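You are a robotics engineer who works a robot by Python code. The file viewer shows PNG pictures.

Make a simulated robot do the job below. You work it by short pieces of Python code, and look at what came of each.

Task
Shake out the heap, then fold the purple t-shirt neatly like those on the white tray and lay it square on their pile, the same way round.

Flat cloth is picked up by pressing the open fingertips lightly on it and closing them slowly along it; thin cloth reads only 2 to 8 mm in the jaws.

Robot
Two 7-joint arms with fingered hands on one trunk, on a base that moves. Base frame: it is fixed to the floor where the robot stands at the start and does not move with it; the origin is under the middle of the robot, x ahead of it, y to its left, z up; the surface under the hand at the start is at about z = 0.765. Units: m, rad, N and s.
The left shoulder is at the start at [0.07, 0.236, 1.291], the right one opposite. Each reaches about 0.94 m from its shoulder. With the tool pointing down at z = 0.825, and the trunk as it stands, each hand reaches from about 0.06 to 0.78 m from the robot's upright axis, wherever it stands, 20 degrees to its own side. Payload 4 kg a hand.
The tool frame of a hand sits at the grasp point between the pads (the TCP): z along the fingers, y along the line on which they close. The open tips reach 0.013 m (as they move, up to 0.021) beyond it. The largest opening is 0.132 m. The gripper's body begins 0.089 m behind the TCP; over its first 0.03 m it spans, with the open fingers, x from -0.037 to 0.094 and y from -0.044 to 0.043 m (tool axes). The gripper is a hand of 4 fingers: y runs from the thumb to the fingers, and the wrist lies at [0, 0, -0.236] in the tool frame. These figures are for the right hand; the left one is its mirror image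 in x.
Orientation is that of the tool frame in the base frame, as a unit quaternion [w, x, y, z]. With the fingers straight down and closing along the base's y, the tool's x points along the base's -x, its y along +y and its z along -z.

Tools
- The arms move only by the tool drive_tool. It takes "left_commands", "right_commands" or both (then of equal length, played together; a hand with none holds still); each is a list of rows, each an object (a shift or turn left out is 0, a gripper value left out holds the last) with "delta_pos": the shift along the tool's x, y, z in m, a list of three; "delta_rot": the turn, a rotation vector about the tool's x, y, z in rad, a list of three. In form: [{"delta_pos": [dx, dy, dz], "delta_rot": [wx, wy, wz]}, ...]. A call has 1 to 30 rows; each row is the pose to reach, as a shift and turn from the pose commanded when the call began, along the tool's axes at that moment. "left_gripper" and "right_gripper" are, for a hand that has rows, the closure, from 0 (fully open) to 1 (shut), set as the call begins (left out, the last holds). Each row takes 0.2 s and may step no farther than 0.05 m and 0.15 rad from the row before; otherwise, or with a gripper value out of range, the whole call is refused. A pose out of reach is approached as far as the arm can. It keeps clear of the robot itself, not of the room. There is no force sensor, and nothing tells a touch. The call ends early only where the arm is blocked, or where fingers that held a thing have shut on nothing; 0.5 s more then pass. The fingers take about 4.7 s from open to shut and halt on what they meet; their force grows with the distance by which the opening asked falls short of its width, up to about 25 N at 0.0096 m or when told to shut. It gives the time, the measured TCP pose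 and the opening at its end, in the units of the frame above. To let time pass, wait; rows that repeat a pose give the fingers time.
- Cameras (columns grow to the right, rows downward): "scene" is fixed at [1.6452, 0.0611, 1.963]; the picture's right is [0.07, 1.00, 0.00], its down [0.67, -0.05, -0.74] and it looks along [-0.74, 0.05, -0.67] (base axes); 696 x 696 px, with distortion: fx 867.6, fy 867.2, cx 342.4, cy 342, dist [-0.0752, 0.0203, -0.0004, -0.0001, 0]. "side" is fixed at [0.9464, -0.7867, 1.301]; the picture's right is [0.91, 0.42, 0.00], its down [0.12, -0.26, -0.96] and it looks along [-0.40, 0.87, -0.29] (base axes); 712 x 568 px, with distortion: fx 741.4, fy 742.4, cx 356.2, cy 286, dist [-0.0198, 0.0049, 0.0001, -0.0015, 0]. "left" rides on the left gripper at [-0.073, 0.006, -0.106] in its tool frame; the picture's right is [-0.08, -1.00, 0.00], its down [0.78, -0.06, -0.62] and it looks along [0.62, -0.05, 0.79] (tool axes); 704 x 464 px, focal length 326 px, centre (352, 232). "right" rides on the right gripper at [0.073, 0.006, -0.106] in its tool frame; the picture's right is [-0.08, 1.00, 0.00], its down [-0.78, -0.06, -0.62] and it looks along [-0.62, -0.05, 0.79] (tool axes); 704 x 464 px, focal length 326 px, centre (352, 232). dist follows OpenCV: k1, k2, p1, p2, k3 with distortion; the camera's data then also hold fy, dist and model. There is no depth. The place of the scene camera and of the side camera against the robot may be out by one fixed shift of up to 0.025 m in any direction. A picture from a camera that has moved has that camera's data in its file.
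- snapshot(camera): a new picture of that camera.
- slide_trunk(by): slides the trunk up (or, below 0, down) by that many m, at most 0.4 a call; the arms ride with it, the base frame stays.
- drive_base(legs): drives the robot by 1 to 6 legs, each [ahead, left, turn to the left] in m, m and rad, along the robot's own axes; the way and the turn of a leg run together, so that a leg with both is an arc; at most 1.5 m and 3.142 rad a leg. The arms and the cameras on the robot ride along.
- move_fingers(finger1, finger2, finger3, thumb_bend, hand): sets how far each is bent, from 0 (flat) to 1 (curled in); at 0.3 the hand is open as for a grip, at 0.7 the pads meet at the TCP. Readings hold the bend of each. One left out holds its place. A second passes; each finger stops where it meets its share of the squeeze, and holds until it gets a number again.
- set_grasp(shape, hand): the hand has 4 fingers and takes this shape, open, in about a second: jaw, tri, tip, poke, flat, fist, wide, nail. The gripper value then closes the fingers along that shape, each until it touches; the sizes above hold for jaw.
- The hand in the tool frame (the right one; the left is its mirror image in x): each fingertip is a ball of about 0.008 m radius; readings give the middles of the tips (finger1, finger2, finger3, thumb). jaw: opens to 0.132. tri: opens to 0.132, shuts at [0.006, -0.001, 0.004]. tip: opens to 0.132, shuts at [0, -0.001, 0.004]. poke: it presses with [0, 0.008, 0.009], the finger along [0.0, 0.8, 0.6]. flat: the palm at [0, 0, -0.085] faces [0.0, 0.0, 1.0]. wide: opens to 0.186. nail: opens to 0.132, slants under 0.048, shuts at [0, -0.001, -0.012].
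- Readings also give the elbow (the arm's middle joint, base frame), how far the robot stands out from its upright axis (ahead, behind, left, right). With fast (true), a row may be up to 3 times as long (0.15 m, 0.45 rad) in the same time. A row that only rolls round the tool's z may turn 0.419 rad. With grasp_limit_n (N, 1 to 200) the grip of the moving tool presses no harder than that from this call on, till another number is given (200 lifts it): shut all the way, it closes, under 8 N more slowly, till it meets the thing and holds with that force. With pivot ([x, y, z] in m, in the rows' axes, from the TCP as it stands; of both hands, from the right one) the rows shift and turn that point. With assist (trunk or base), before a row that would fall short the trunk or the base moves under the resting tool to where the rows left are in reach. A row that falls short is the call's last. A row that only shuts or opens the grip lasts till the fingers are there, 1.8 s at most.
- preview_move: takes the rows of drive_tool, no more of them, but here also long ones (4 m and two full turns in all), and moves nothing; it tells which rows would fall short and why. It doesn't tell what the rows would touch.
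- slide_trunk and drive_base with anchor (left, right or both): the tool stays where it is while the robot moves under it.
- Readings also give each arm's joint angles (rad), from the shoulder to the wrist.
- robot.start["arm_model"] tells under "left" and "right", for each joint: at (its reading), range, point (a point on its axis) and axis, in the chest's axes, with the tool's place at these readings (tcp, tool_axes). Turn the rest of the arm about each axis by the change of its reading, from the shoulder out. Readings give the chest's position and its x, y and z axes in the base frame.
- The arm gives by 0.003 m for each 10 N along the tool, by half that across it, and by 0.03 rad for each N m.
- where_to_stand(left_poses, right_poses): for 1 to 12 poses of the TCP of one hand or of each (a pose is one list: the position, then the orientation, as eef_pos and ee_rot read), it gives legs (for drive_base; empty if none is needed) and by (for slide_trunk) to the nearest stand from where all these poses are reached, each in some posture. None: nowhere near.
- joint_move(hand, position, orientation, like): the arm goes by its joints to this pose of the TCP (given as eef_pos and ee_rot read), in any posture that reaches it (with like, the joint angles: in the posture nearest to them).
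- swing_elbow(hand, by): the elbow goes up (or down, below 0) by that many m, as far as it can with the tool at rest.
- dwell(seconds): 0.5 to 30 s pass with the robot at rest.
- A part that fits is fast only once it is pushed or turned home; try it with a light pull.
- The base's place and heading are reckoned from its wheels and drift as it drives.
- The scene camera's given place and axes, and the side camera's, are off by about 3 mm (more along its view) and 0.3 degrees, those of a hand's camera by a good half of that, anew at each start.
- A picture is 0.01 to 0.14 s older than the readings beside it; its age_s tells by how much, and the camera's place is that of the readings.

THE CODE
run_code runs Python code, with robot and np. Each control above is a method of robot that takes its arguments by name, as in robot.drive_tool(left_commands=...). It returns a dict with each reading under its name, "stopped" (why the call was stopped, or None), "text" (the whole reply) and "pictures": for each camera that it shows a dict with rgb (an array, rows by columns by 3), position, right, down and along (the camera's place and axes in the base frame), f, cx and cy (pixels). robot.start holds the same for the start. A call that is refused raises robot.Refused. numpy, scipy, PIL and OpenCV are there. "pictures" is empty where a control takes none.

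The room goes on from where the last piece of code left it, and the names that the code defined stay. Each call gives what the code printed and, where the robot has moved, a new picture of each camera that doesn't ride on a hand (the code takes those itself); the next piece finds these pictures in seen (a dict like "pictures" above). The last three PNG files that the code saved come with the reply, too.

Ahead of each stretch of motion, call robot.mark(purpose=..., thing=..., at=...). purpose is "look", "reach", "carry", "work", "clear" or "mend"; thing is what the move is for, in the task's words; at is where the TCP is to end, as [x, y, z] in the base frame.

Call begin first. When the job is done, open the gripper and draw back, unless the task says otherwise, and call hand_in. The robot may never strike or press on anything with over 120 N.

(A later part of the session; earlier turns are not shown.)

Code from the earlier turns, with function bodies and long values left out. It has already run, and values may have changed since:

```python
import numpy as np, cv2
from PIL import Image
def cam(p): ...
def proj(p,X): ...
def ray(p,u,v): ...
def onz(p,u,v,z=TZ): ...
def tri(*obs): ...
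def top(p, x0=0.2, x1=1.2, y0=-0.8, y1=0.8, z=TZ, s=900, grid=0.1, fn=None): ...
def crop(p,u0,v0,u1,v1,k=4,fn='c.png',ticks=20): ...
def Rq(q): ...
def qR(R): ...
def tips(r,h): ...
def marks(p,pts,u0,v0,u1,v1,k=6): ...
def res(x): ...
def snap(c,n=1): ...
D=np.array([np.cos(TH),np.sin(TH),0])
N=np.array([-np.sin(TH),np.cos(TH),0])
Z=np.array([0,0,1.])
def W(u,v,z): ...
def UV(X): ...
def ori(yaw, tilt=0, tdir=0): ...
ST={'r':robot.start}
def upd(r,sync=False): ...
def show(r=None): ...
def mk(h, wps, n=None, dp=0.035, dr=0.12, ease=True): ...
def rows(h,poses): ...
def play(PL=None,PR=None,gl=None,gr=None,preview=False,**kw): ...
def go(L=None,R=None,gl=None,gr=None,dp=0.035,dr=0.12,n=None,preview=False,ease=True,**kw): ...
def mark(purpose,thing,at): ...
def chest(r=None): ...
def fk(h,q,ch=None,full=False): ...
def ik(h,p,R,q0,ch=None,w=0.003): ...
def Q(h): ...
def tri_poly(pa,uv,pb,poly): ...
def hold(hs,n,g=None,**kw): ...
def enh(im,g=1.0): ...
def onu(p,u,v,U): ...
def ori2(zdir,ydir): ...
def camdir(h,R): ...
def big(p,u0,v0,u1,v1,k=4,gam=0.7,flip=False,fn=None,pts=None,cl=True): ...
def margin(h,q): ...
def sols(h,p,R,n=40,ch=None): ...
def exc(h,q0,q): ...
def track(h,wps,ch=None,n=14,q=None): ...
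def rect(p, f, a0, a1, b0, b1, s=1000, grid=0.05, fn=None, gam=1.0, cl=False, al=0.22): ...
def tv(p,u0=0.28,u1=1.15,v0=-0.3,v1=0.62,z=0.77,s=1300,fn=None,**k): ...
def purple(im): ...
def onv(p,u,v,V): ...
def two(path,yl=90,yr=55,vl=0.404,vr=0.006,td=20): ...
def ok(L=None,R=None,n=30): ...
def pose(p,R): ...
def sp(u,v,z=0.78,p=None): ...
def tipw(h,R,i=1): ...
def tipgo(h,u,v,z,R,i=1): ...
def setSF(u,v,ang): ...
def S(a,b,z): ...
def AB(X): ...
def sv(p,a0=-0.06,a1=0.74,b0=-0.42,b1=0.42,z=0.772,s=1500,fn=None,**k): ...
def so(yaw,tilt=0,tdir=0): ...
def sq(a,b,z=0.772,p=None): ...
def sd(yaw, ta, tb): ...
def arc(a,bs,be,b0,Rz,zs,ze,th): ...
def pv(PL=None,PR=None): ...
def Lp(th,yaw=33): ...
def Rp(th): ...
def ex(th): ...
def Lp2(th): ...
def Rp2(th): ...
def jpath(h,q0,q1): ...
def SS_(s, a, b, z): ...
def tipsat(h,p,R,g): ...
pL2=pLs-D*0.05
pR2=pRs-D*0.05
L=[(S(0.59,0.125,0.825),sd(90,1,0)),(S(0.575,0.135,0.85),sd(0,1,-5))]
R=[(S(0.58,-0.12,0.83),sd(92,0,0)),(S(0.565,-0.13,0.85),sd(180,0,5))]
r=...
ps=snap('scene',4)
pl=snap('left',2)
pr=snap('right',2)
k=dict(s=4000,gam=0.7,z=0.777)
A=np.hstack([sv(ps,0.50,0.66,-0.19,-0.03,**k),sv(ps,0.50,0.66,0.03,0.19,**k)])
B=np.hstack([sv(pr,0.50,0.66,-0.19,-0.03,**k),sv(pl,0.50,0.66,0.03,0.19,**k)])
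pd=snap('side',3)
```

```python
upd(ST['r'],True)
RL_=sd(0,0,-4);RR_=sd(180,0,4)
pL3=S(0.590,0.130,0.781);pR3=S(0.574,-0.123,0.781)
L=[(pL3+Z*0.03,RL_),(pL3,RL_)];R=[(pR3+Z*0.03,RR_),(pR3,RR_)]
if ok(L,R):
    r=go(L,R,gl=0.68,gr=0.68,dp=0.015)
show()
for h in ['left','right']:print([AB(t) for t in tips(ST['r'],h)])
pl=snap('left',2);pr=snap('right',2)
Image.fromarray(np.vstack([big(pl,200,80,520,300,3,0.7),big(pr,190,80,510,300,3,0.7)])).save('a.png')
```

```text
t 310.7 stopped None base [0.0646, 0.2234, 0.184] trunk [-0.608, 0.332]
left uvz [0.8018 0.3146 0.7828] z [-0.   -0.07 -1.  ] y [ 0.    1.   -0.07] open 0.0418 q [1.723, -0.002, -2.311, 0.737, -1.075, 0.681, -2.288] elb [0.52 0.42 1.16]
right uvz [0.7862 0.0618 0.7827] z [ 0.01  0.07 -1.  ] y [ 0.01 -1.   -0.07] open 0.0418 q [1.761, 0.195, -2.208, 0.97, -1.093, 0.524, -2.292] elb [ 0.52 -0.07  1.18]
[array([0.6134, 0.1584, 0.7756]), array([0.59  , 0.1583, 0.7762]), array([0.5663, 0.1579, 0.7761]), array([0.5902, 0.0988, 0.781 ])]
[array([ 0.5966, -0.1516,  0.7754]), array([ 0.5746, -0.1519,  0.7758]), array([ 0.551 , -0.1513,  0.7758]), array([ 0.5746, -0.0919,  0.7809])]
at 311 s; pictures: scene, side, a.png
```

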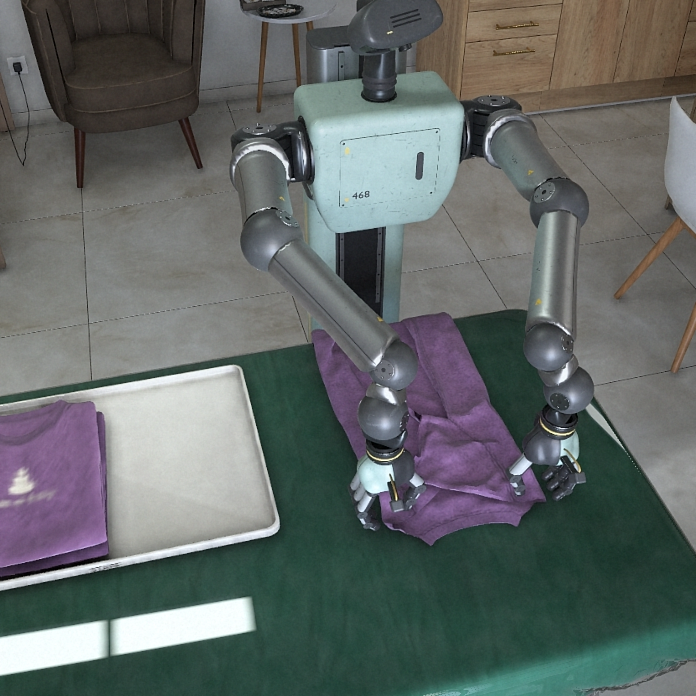

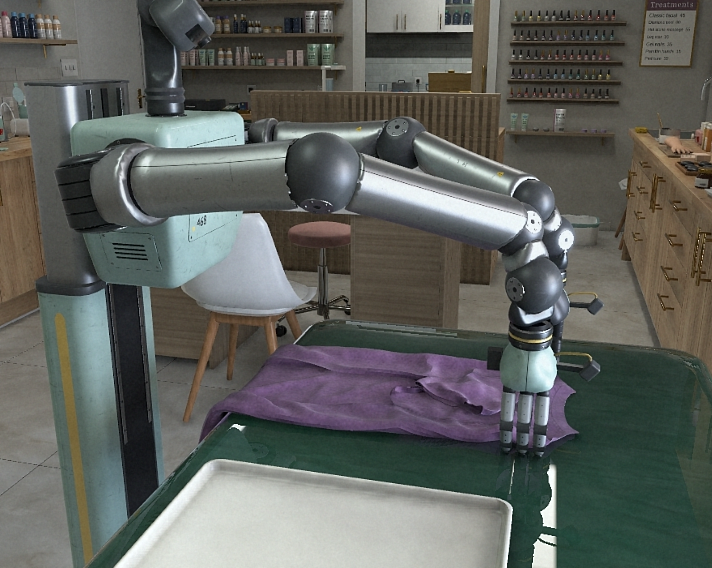

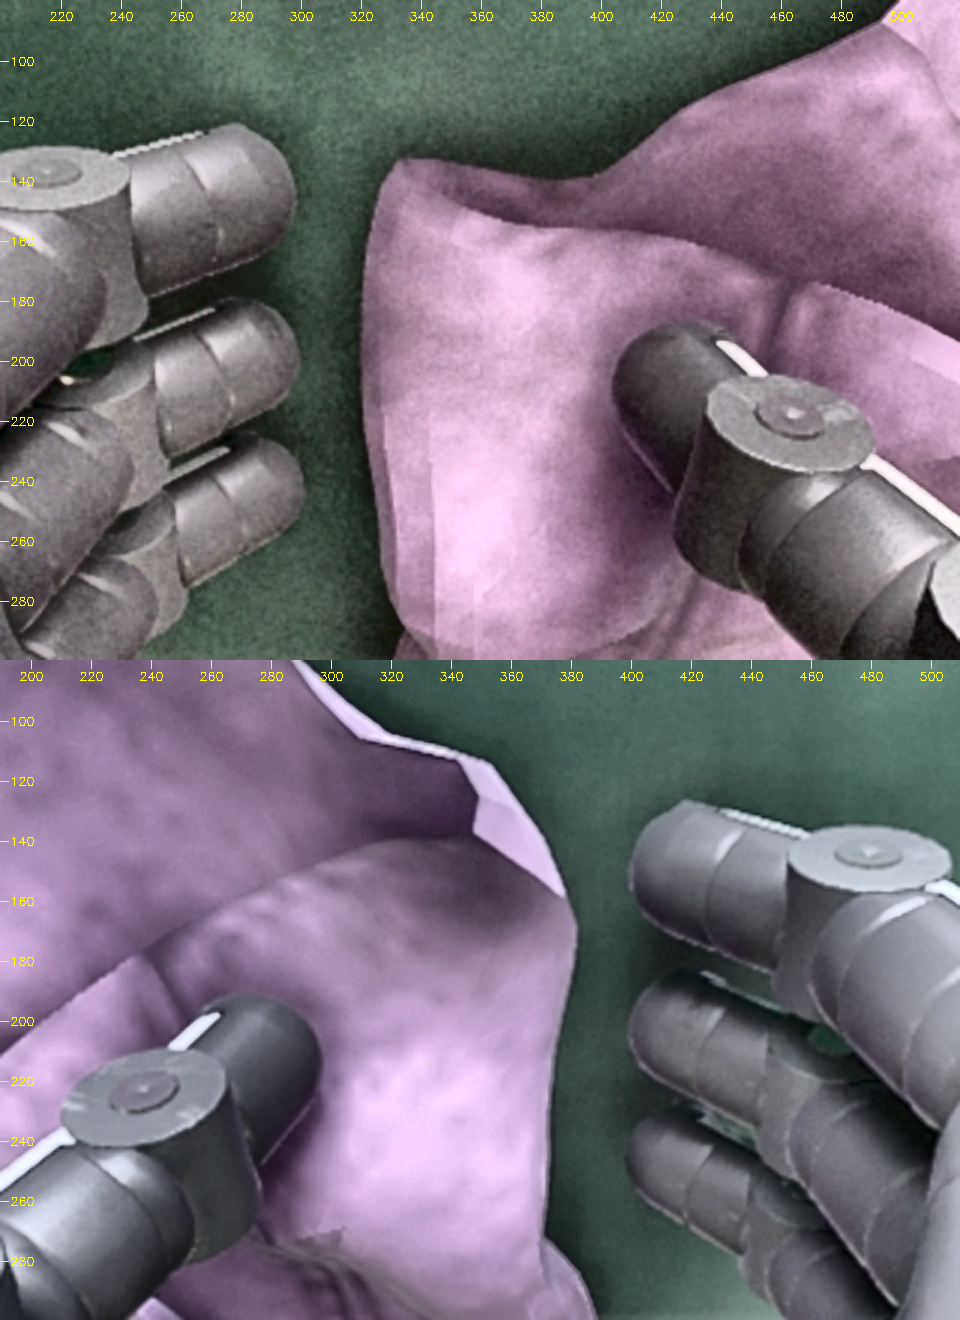

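```python
pL4=S(0.590,0.122,0.780);pR4=S(0.574,-0.115,0.780)
r=go([(pL4,RL_)],[(pR4,RR_)],gl=0.89,gr=0.89,n=6,ease=False)
for h in ['left','right']:print(r[h+'_bend'],r[h+'_opening'],[AB(t) for t in tips(ST['r'],h)])
pl=snap('left',1);pr=snap('right',1)
A=np.vstack([big(pl,240,100,480,300,3,0.7),big(pr,230,100,470,300,3,0.7)])
for h in ['left','right']:
    r=robot.move_fingers(finger2=0.8,thumb_bend=0.8,hand=h);upd(r)
for h in ['left','right']:print(r[h+'_bend'],r[h+'_opening'],[AB(t) for t in tips(ST['r'],h)])
pl=snap('left',2);pr=snap('right',2)
Image.fromarray(np.hstack([A,np.vstack([big(pl,240,100,480,300,3,0.7),big(pr,230,100,470,300,3,0.7)])])).save('a.png')
ps=snap('scene',3);big(ps,340,440,600,560,5,0.7,fn='b.png');
```

```text
[0.7, 0.67, 0.7, 0.72] 0.0099 [array([0.6123, 0.1321, 0.7753]), array([0.5895, 0.1346, 0.7748]), array([0.5671, 0.1322, 0.7758]), array([0.5896, 0.1159, 0.7812])]
[0.69, 0.67, 0.69, 0.68] 0.0122 [array([ 0.5969, -0.125 ,  0.7766]), array([ 0.574 , -0.1279,  0.7759]), array([ 0.5499, -0.1258,  0.7765]), array([ 0.5735, -0.1065,  0.7818])]
[0.68, 0.67, 0.69, 0.71] 0.0133 [array([0.6123, 0.1328, 0.7758]), array([0.5895, 0.1342, 0.7752]), array([0.5664, 0.1329, 0.7765]), array([0.5896, 0.1176, 0.7825])]
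[0.68, 0.67, 0.67, 0.7] 0.015 [array([ 0.5971, -0.1266,  0.7764]), array([ 0.5734, -0.1275,  0.7764]), array([ 0.5513, -0.1256,  0.7751]), array([ 0.5734, -0.1088,  0.7817])]
at 315 s; pictures: scene, side, a.png, b.png
```

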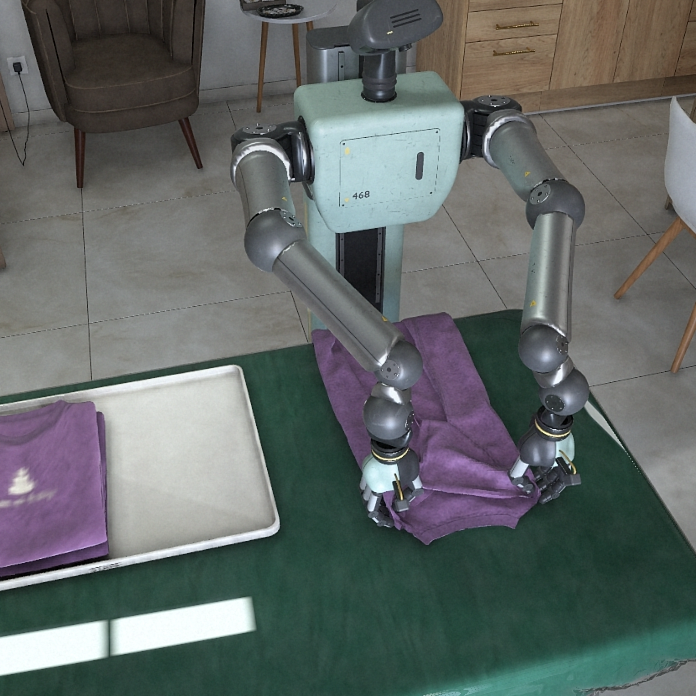

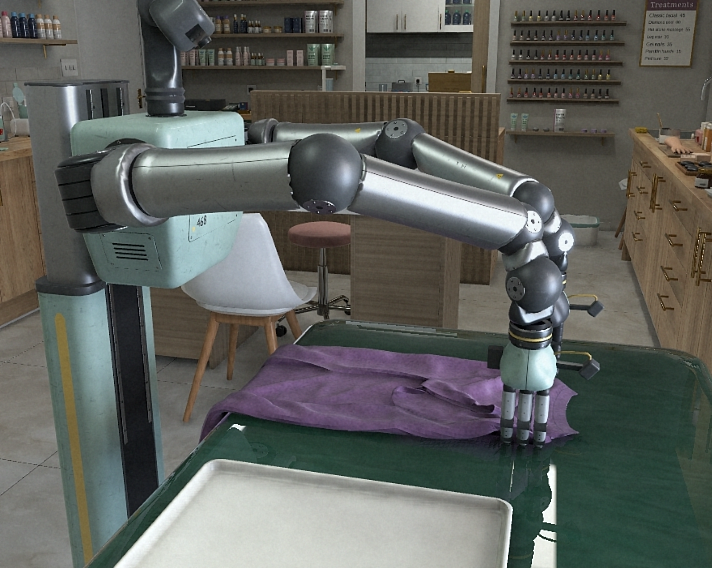

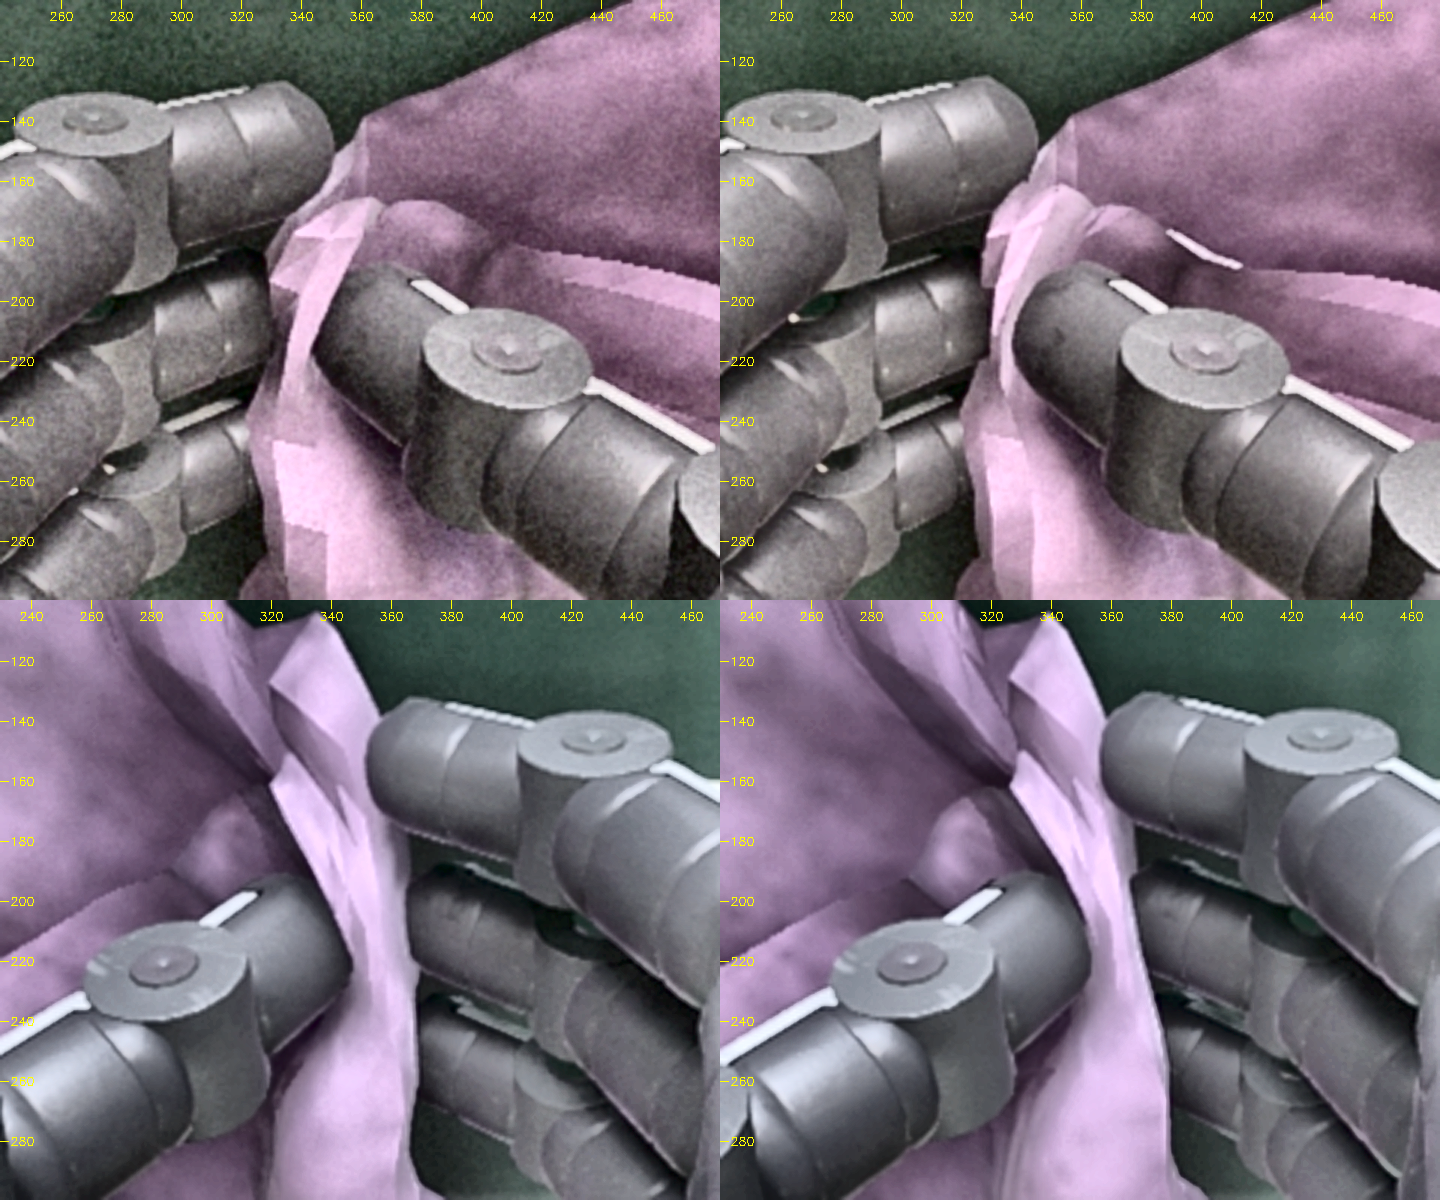

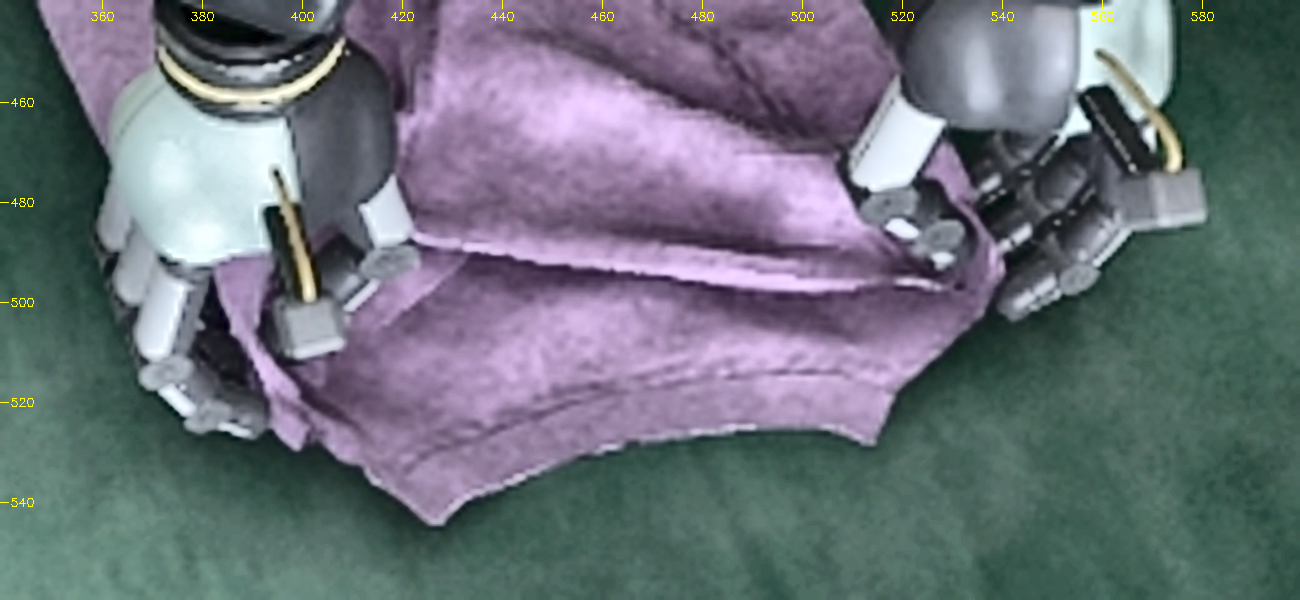

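```python
L=[(W(0.815,0.307,0.80),ori(0,4,-30)),(W(0.886,0.310,0.825),ori(0,24,-3))]
R=[(W(0.798,0.070,0.80),ori(180,4,30)),(W(0.867,0.068,0.825),ori(180,24,3))]
if ok(L,R):
    mark('work','purple t-shirt',L[-1][0])
    r=go(L,R,dp=0.014,dr=0.07)
show()
ps=snap('scene',4);pd=snap('side',3);pl=snap('left',1);pr=snap('right',1)
tv(ps,0.2,1.0,-0.05,0.45,s=1400,fn='a.png',gam=0.7)
big(pd,180,320,640,470,3,0.7,fn='b.png')
Image.fromarray(np.vstack([pl['rgb'],pr['rgb']])).save('c.png')
```

```text
t 317.2 stopped None base [0.0646, 0.2234, 0.184] trunk [-0.608, 0.332]
left uvz [0.8849 0.3097 0.8246] z [ 0.4  -0.03 -0.92] y [ 0.01  1.   -0.02] open 0.0133 q [1.796, 0.103, -2.211, 0.96, -0.885, 0.204, -2.155] elb [0.51 0.46 1.19]
right uvz [0.8666 0.0685 0.825 ] z [ 0.41  0.02 -0.91] y [ 0.01 -1.   -0.02] open 0.015 q [1.826, 0.272, -2.162, 1.159, -0.902, 0.094, -2.168] elb [ 0.51 -0.09  1.2 ]
at 318 s; pictures: scene, side, a.png, b.png, c.png
```

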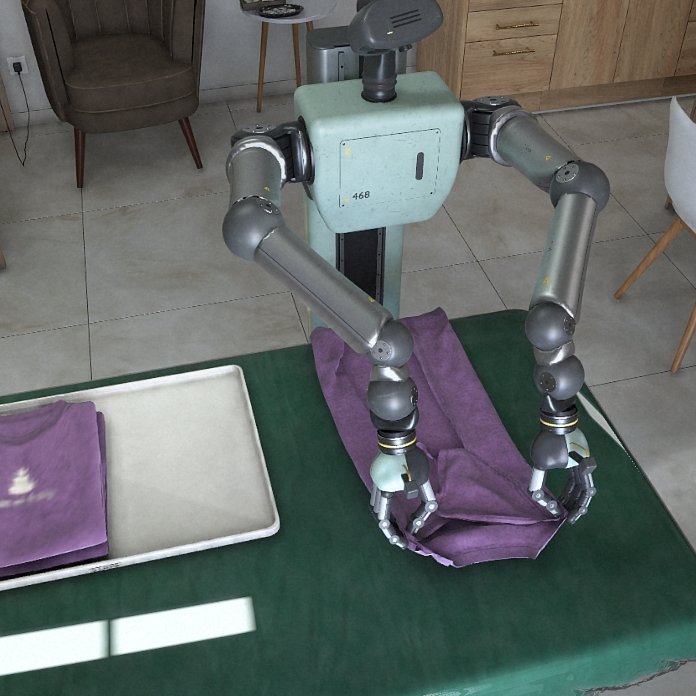

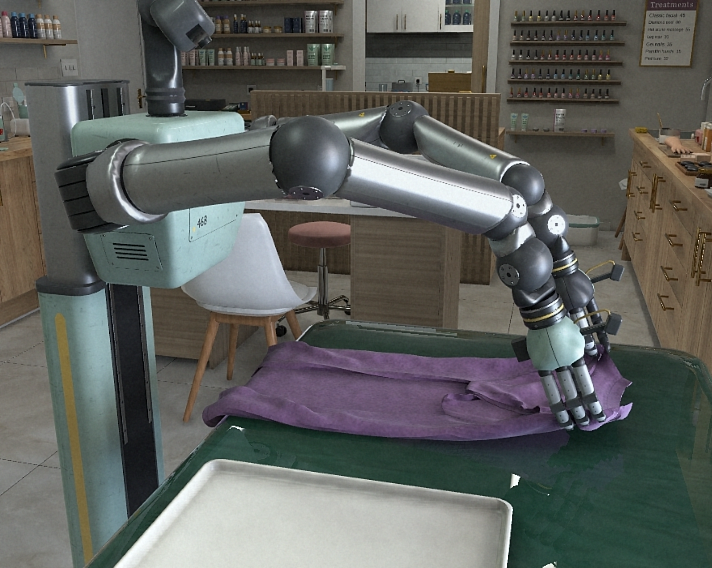

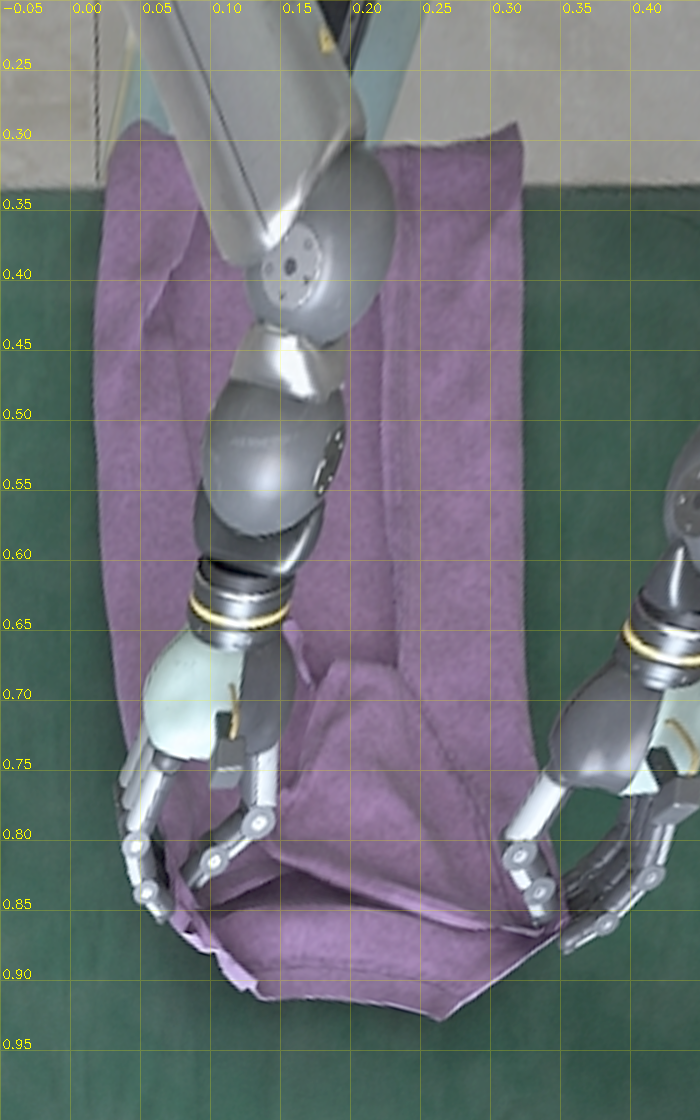

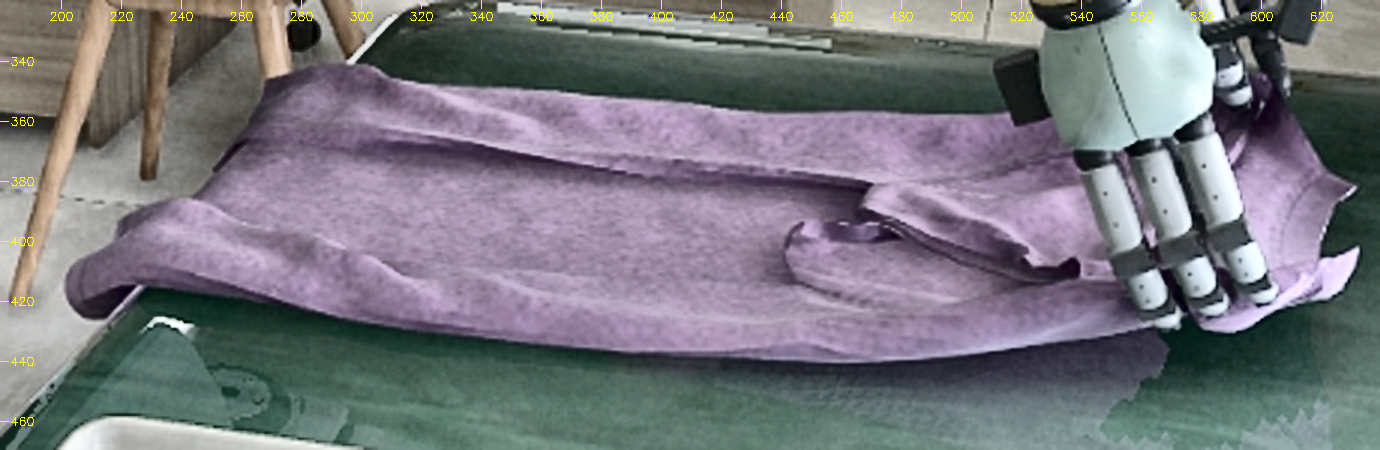

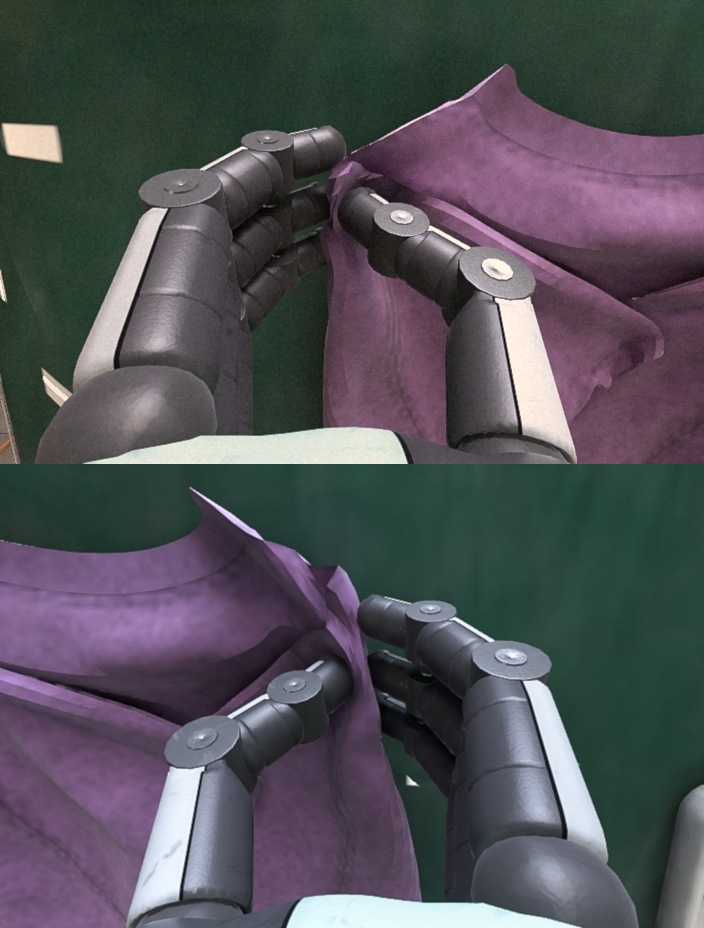

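```python
def HF(s):
    # s 0..1 up to the apex, 1..2 down to the hem; returns left and right poses
    u=np.interp(s,[0,0.25,1,2],[0.886,0.825,0.597,0.30])
    zl=np.interp(s,[0,0.25,0.88,1,1.12,1.8,2],[0.825,0.872,1.052,1.072,1.058,0.862,0.812])
    du=np.interp(s,[0,0.5,1.5,2],[-0.019,-0.004,0.004,0.016]);dz=np.interp(s,[0,0.5,1.5,2],[0,-0.014,-0.014,0])
    vm=np.interp(s,[0,1,2],[0.189,0.178,0.176]);hw=np.interp(s,[0,0.5,2],[0.121,0.124,0.124])
    t=np.interp(s,[0,0.82,1.2,2],[24,54,75,90])
    return (W(u,vm+hw,zl),ori(0,t,0)),(W(u+du,vm-hw,zl+dz),ori(180,t,0))
def trk(h,poses,shift,q):
    c0,Rc=chest();out=[]
    for (p,R),sh in zip(poses,shift):
        q,e,er=ik(h,p,R,q,(c0+sh,Rc));_,_,pts,_=fk(h,q,(c0+sh,Rc),True)
        out.append(np.r_[q,e*100,er,UV(pts[3])])
    return np.array(out).round(2)
np.set_printoptions(suppress=True,linewidth=160)
ss=[0.25,0.5,0.82,0.82,0.82,1,1.2,1.5,1.8,2];SHF=-0.36*D-0.03*N
sh=[0*D]*3+[SHF/2]+[SHF]*6
for i,h in enumerate(['left','right']):
    print(trk(h,[HF(s)[i] for s in ss],sh,np.array(ST['r'][h+'_joint angles'])))
ss=np.linspace(0.04,0.82,20)
pv([HF(s)[0] for s in ss],[HF(s)[1] for s in ss])
```

```text
[[ 1.96  0.28 -2.17  1.49 -0.91 -0.13 -1.93  0.    0.    0.49  0.52  1.24]
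 [ 2.15  0.39 -2.12  1.92 -1.03 -0.34 -1.67  0.    0.    0.46  0.55  1.3 ]
 [ 2.42  0.37 -2.02  2.34 -1.26 -0.4  -1.22  0.    0.    0.4   0.54  1.37]
 [ 2.26  0.36 -2.2   1.75 -0.89 -0.35 -1.81  0.    0.    0.26  0.53  1.33]
 [ 1.98  0.07 -2.34  0.83 -0.63  0.05 -2.14  0.01  0.    0.14  0.42  1.25]
 [ 2.16  0.24 -2.33  1.33 -0.61 -0.31 -2.01  0.    0.    0.11  0.47  1.3 ]
 [ 2.17  0.31 -2.39  1.69 -0.53 -0.77 -1.91  0.    0.    0.1   0.5   1.3 ]
 [ 2.03  0.34 -2.44  1.96 -0.53 -1.23 -1.82  0.    0.    0.12  0.51  1.25]
 [ 1.78  0.27 -2.51  2.05 -0.52 -1.69 -1.74  0.    0.    0.15  0.49  1.17]
 [ 1.56  0.25 -2.51  2.04 -0.6  -1.95 -1.66  0.18  0.01  0.15  0.48  1.1 ]]
[[ 1.95  0.43 -2.14  1.59 -0.92 -0.2  -1.99  0.    0.    0.49 -0.15  1.23]
 [ 2.12  0.56 -2.12  2.   -1.03 -0.41 -1.77  0.    0.    0.45 -0.19  1.27]
 [ 2.39  0.57 -2.07  2.43 -1.27 -0.49 -1.33  0.    0.    0.4  -0.19  1.34]
 [ 2.22  0.47 -2.17  1.79 -0.9  -0.41 -1.87  0.    0.    0.26 -0.17  1.31]
 [ 1.96  0.11 -2.28  0.86 -0.66 -0.02 -2.18  0.01  0.    0.15 -0.07  1.24]
 [ 2.12  0.28 -2.27  1.34 -0.63 -0.37 -2.05  0.    0.    0.12 -0.13  1.29]
 [ 2.12  0.36 -2.35  1.69 -0.53 -0.81 -1.97  0.    0.    0.11 -0.16  1.28]
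 [ 2.    0.35 -2.46  1.94 -0.45 -1.25 -1.88  0.    0.    0.13 -0.16  1.24]
 [ 1.77  0.28 -2.51  2.02 -0.59 -1.67 -1.67  0.    0.    0.15 -0.13  1.17]
 [ 1.57  0.26 -2.51  2.01 -0.64 -1.93 -1.62  0.    0.    0.16 -0.13  1.1 ]]
every row is in reach
left fingertips at the last pose, as now bent (base frame): [[0.604, 0.428, 1.051], [0.591, 0.426, 1.032], [0.577, 0.422, 1.014], [0.589, 0.409, 1.036]]
right fingertips at the last pose, as now bent (base frame): [[0.65, 0.159, 1.036], [0.636, 0.155, 1.018], [0.623, 0.153, 0.999], [0.63, 0.174, 1.02]]
at 318 s; pictures: scene, side
```

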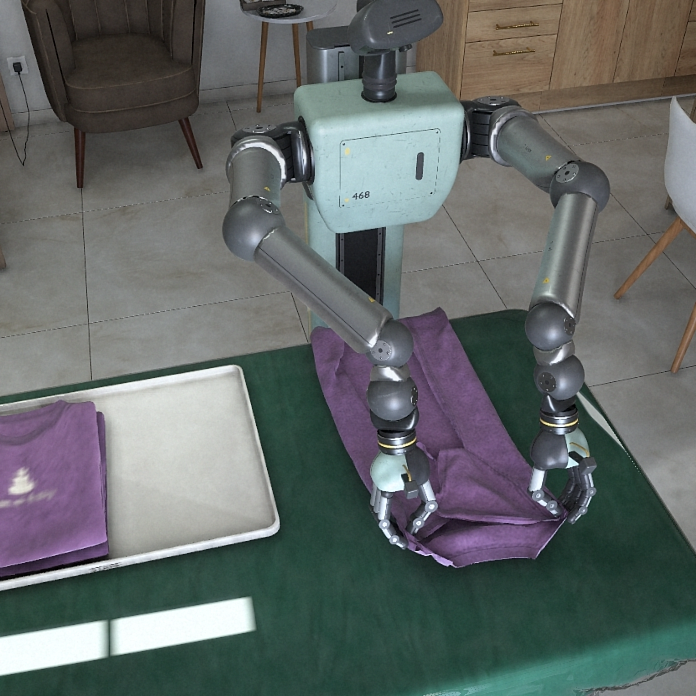

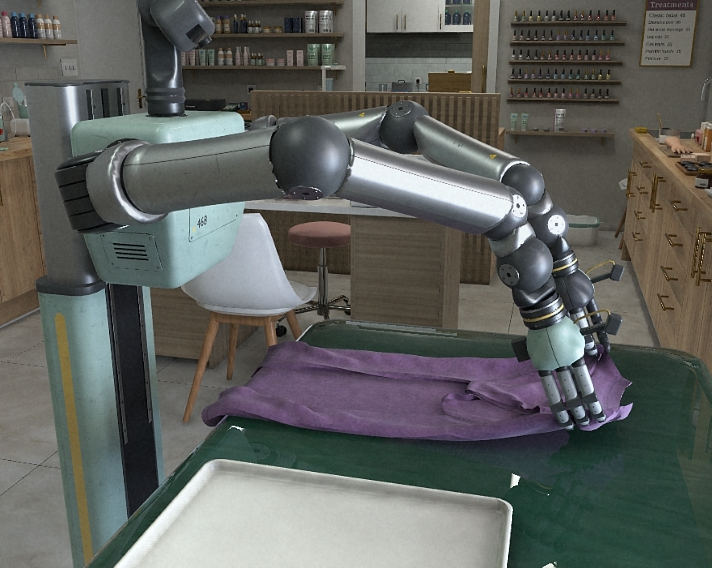

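```python
w=np.minimum(1,np.minimum(np.arange(1,19),np.arange(18,0,-1))/3.);ss=0.82*np.cumsum(w)/w.sum()
mark('work','purple t-shirt',HF(2)[0][0])
r=play([HF(s)[0] for s in ss],[HF(s)[1] for s in ss])
show()
ps=snap('scene',3);pd=snap('side',3)
big(pd,180,150,640,470,3,0.7,fn='b.png')
tv(ps,0.2,1.0,-0.05,0.45,s=1400,fn='a.png',gam=0.7);
```

```text
t 321.8 stopped None base [0.0646, 0.2234, 0.184] trunk [-0.608, 0.332]
left uvz [0.6516 0.3045 1.0354] z [ 0.8  -0.   -0.59] y [ 0.  1. -0.] open 0.0133 q [2.431, 0.368, -2.025, 2.344, -1.255, -0.387, -1.215] elb [0.4  0.54 1.37]
right uvz [0.65   0.0547 1.0198] z [ 0.81  0.   -0.59] y [ 0.01 -1.    0.  ] open 0.015 q [2.416, 0.571, -2.094, 2.445, -1.248, -0.494, -1.328] elb [ 0.39 -0.19  1.35]
at 322 s; pictures: scene, side, b.png, a.png
```

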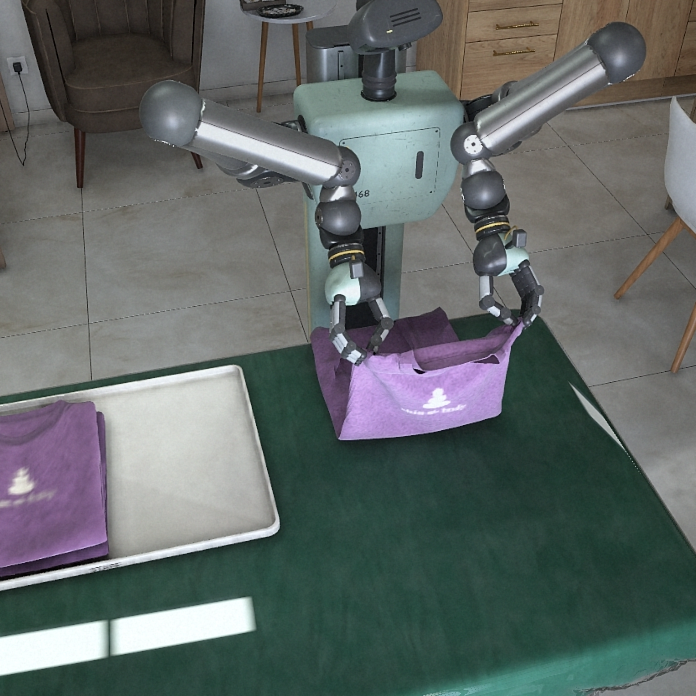

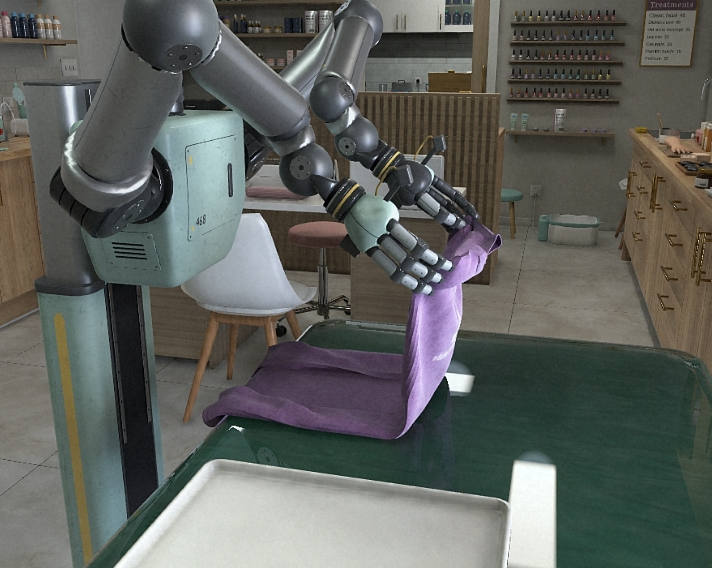

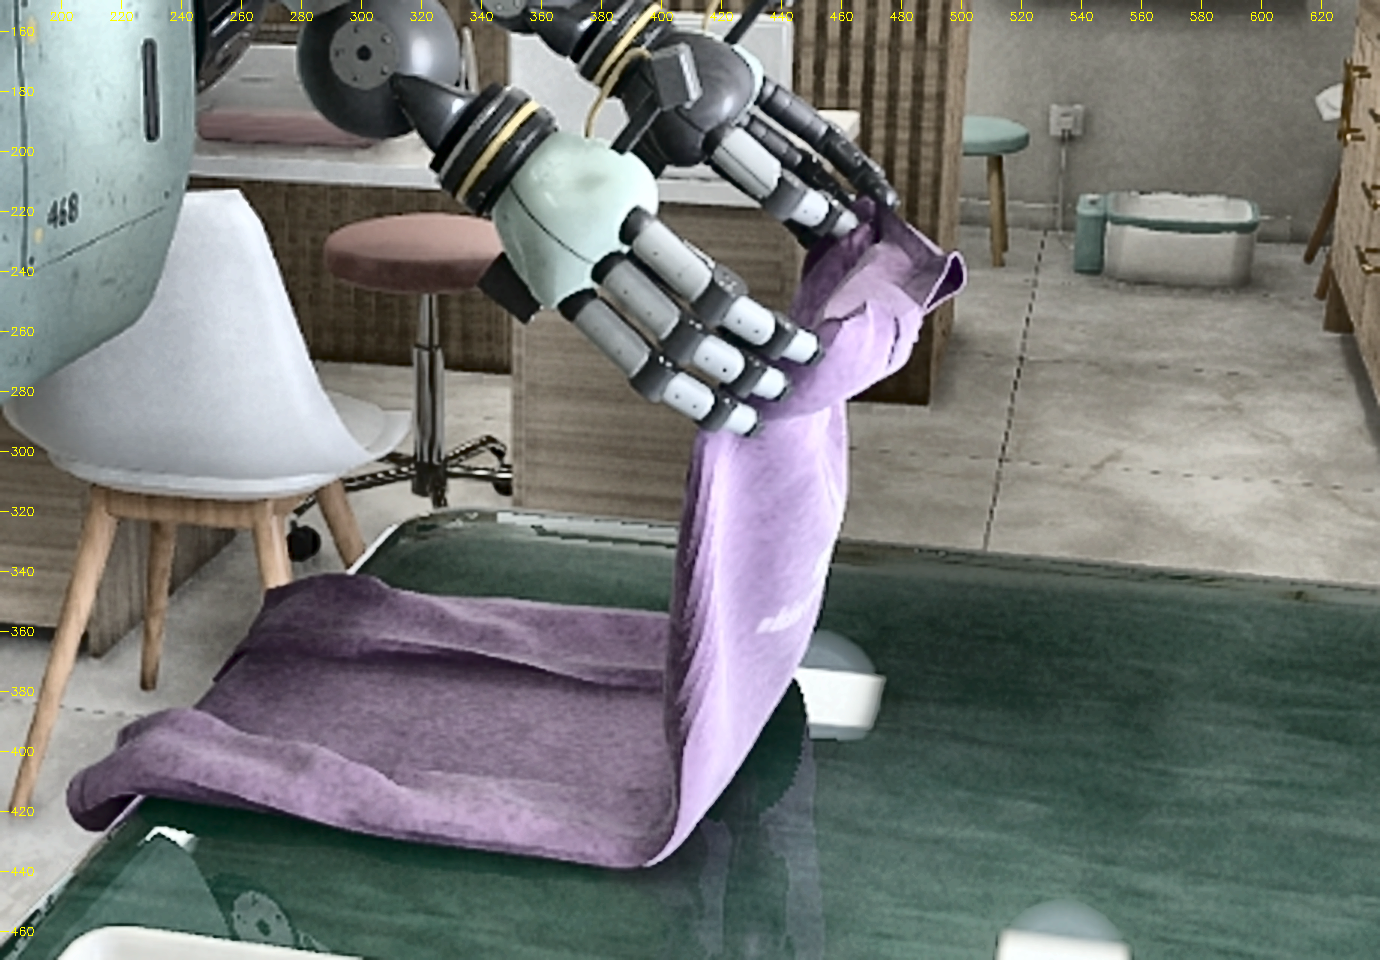

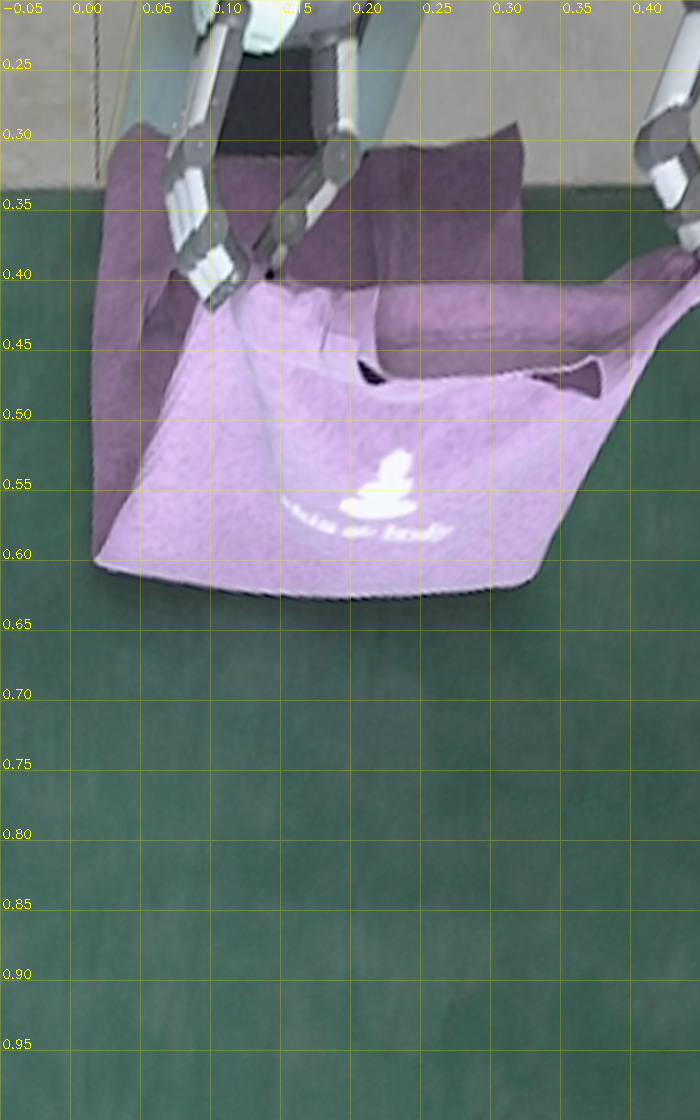

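```python
r=robot.drive_base(legs=[[-0.36,-0.03,0.0]],anchor='both');upd(r,True)
print(r['text'][:400]);show()
ps=snap('scene',3);pd=snap('side',3)
P_=list(tips(r,'left'))+list(tips(r,'right'))
big(pd,340,150,540,330,5,0.7,fn='b.png',pts=P_)
big(ps,310,260,570,400,5,0.7,fn='a.png',pts=P_);
```

```text
t: 330.7
left_eef_pos: [0.5847, 0.4154, 1.0353]
left_ee_rot: [0.452, -0.08, 0.888, 0.038]
left_opening: 0.0133
left_shape: fingers
left_bend: [0.68, 0.67, 0.68, 0.71]
left_fingertips: [[-0.0226, 0.0114, 0.0046], [0.0002, 0.0127, 0.0052], [0.0233, 0.0112, 0.004], [-0.0001, -0.0032, -0.0006]]
left_joint angles: [1.955, 0.122, -2.194, 0.843, -0.7, -0.026, -2.25]
left_elbow: [0.0581, 0.4501, 1.2429]
r
t 330.7 stopped None base [-0.2886, 0.1262, 0.185] trunk [-0.609, 0.331]
left uvz [0.648  0.3076 1.0353] z [ 0.81 -0.   -0.59] y [-0.  1. -0.] open 0.0133 q [1.955, 0.122, -2.194, 0.843, -0.7, -0.026, -2.25] elb [0.14 0.43 1.24]
right uvz [0.6468 0.0593 1.0204] z [ 0.81  0.01 -0.58] y [ 0.01 -1.    0.  ] open 0.015 q [1.932, 0.154, -2.159, 0.89, -0.703, -0.093, -2.265] elb [ 0.14 -0.08  1.24]
at 331 s; pictures: scene, side, b.png, a.png
```

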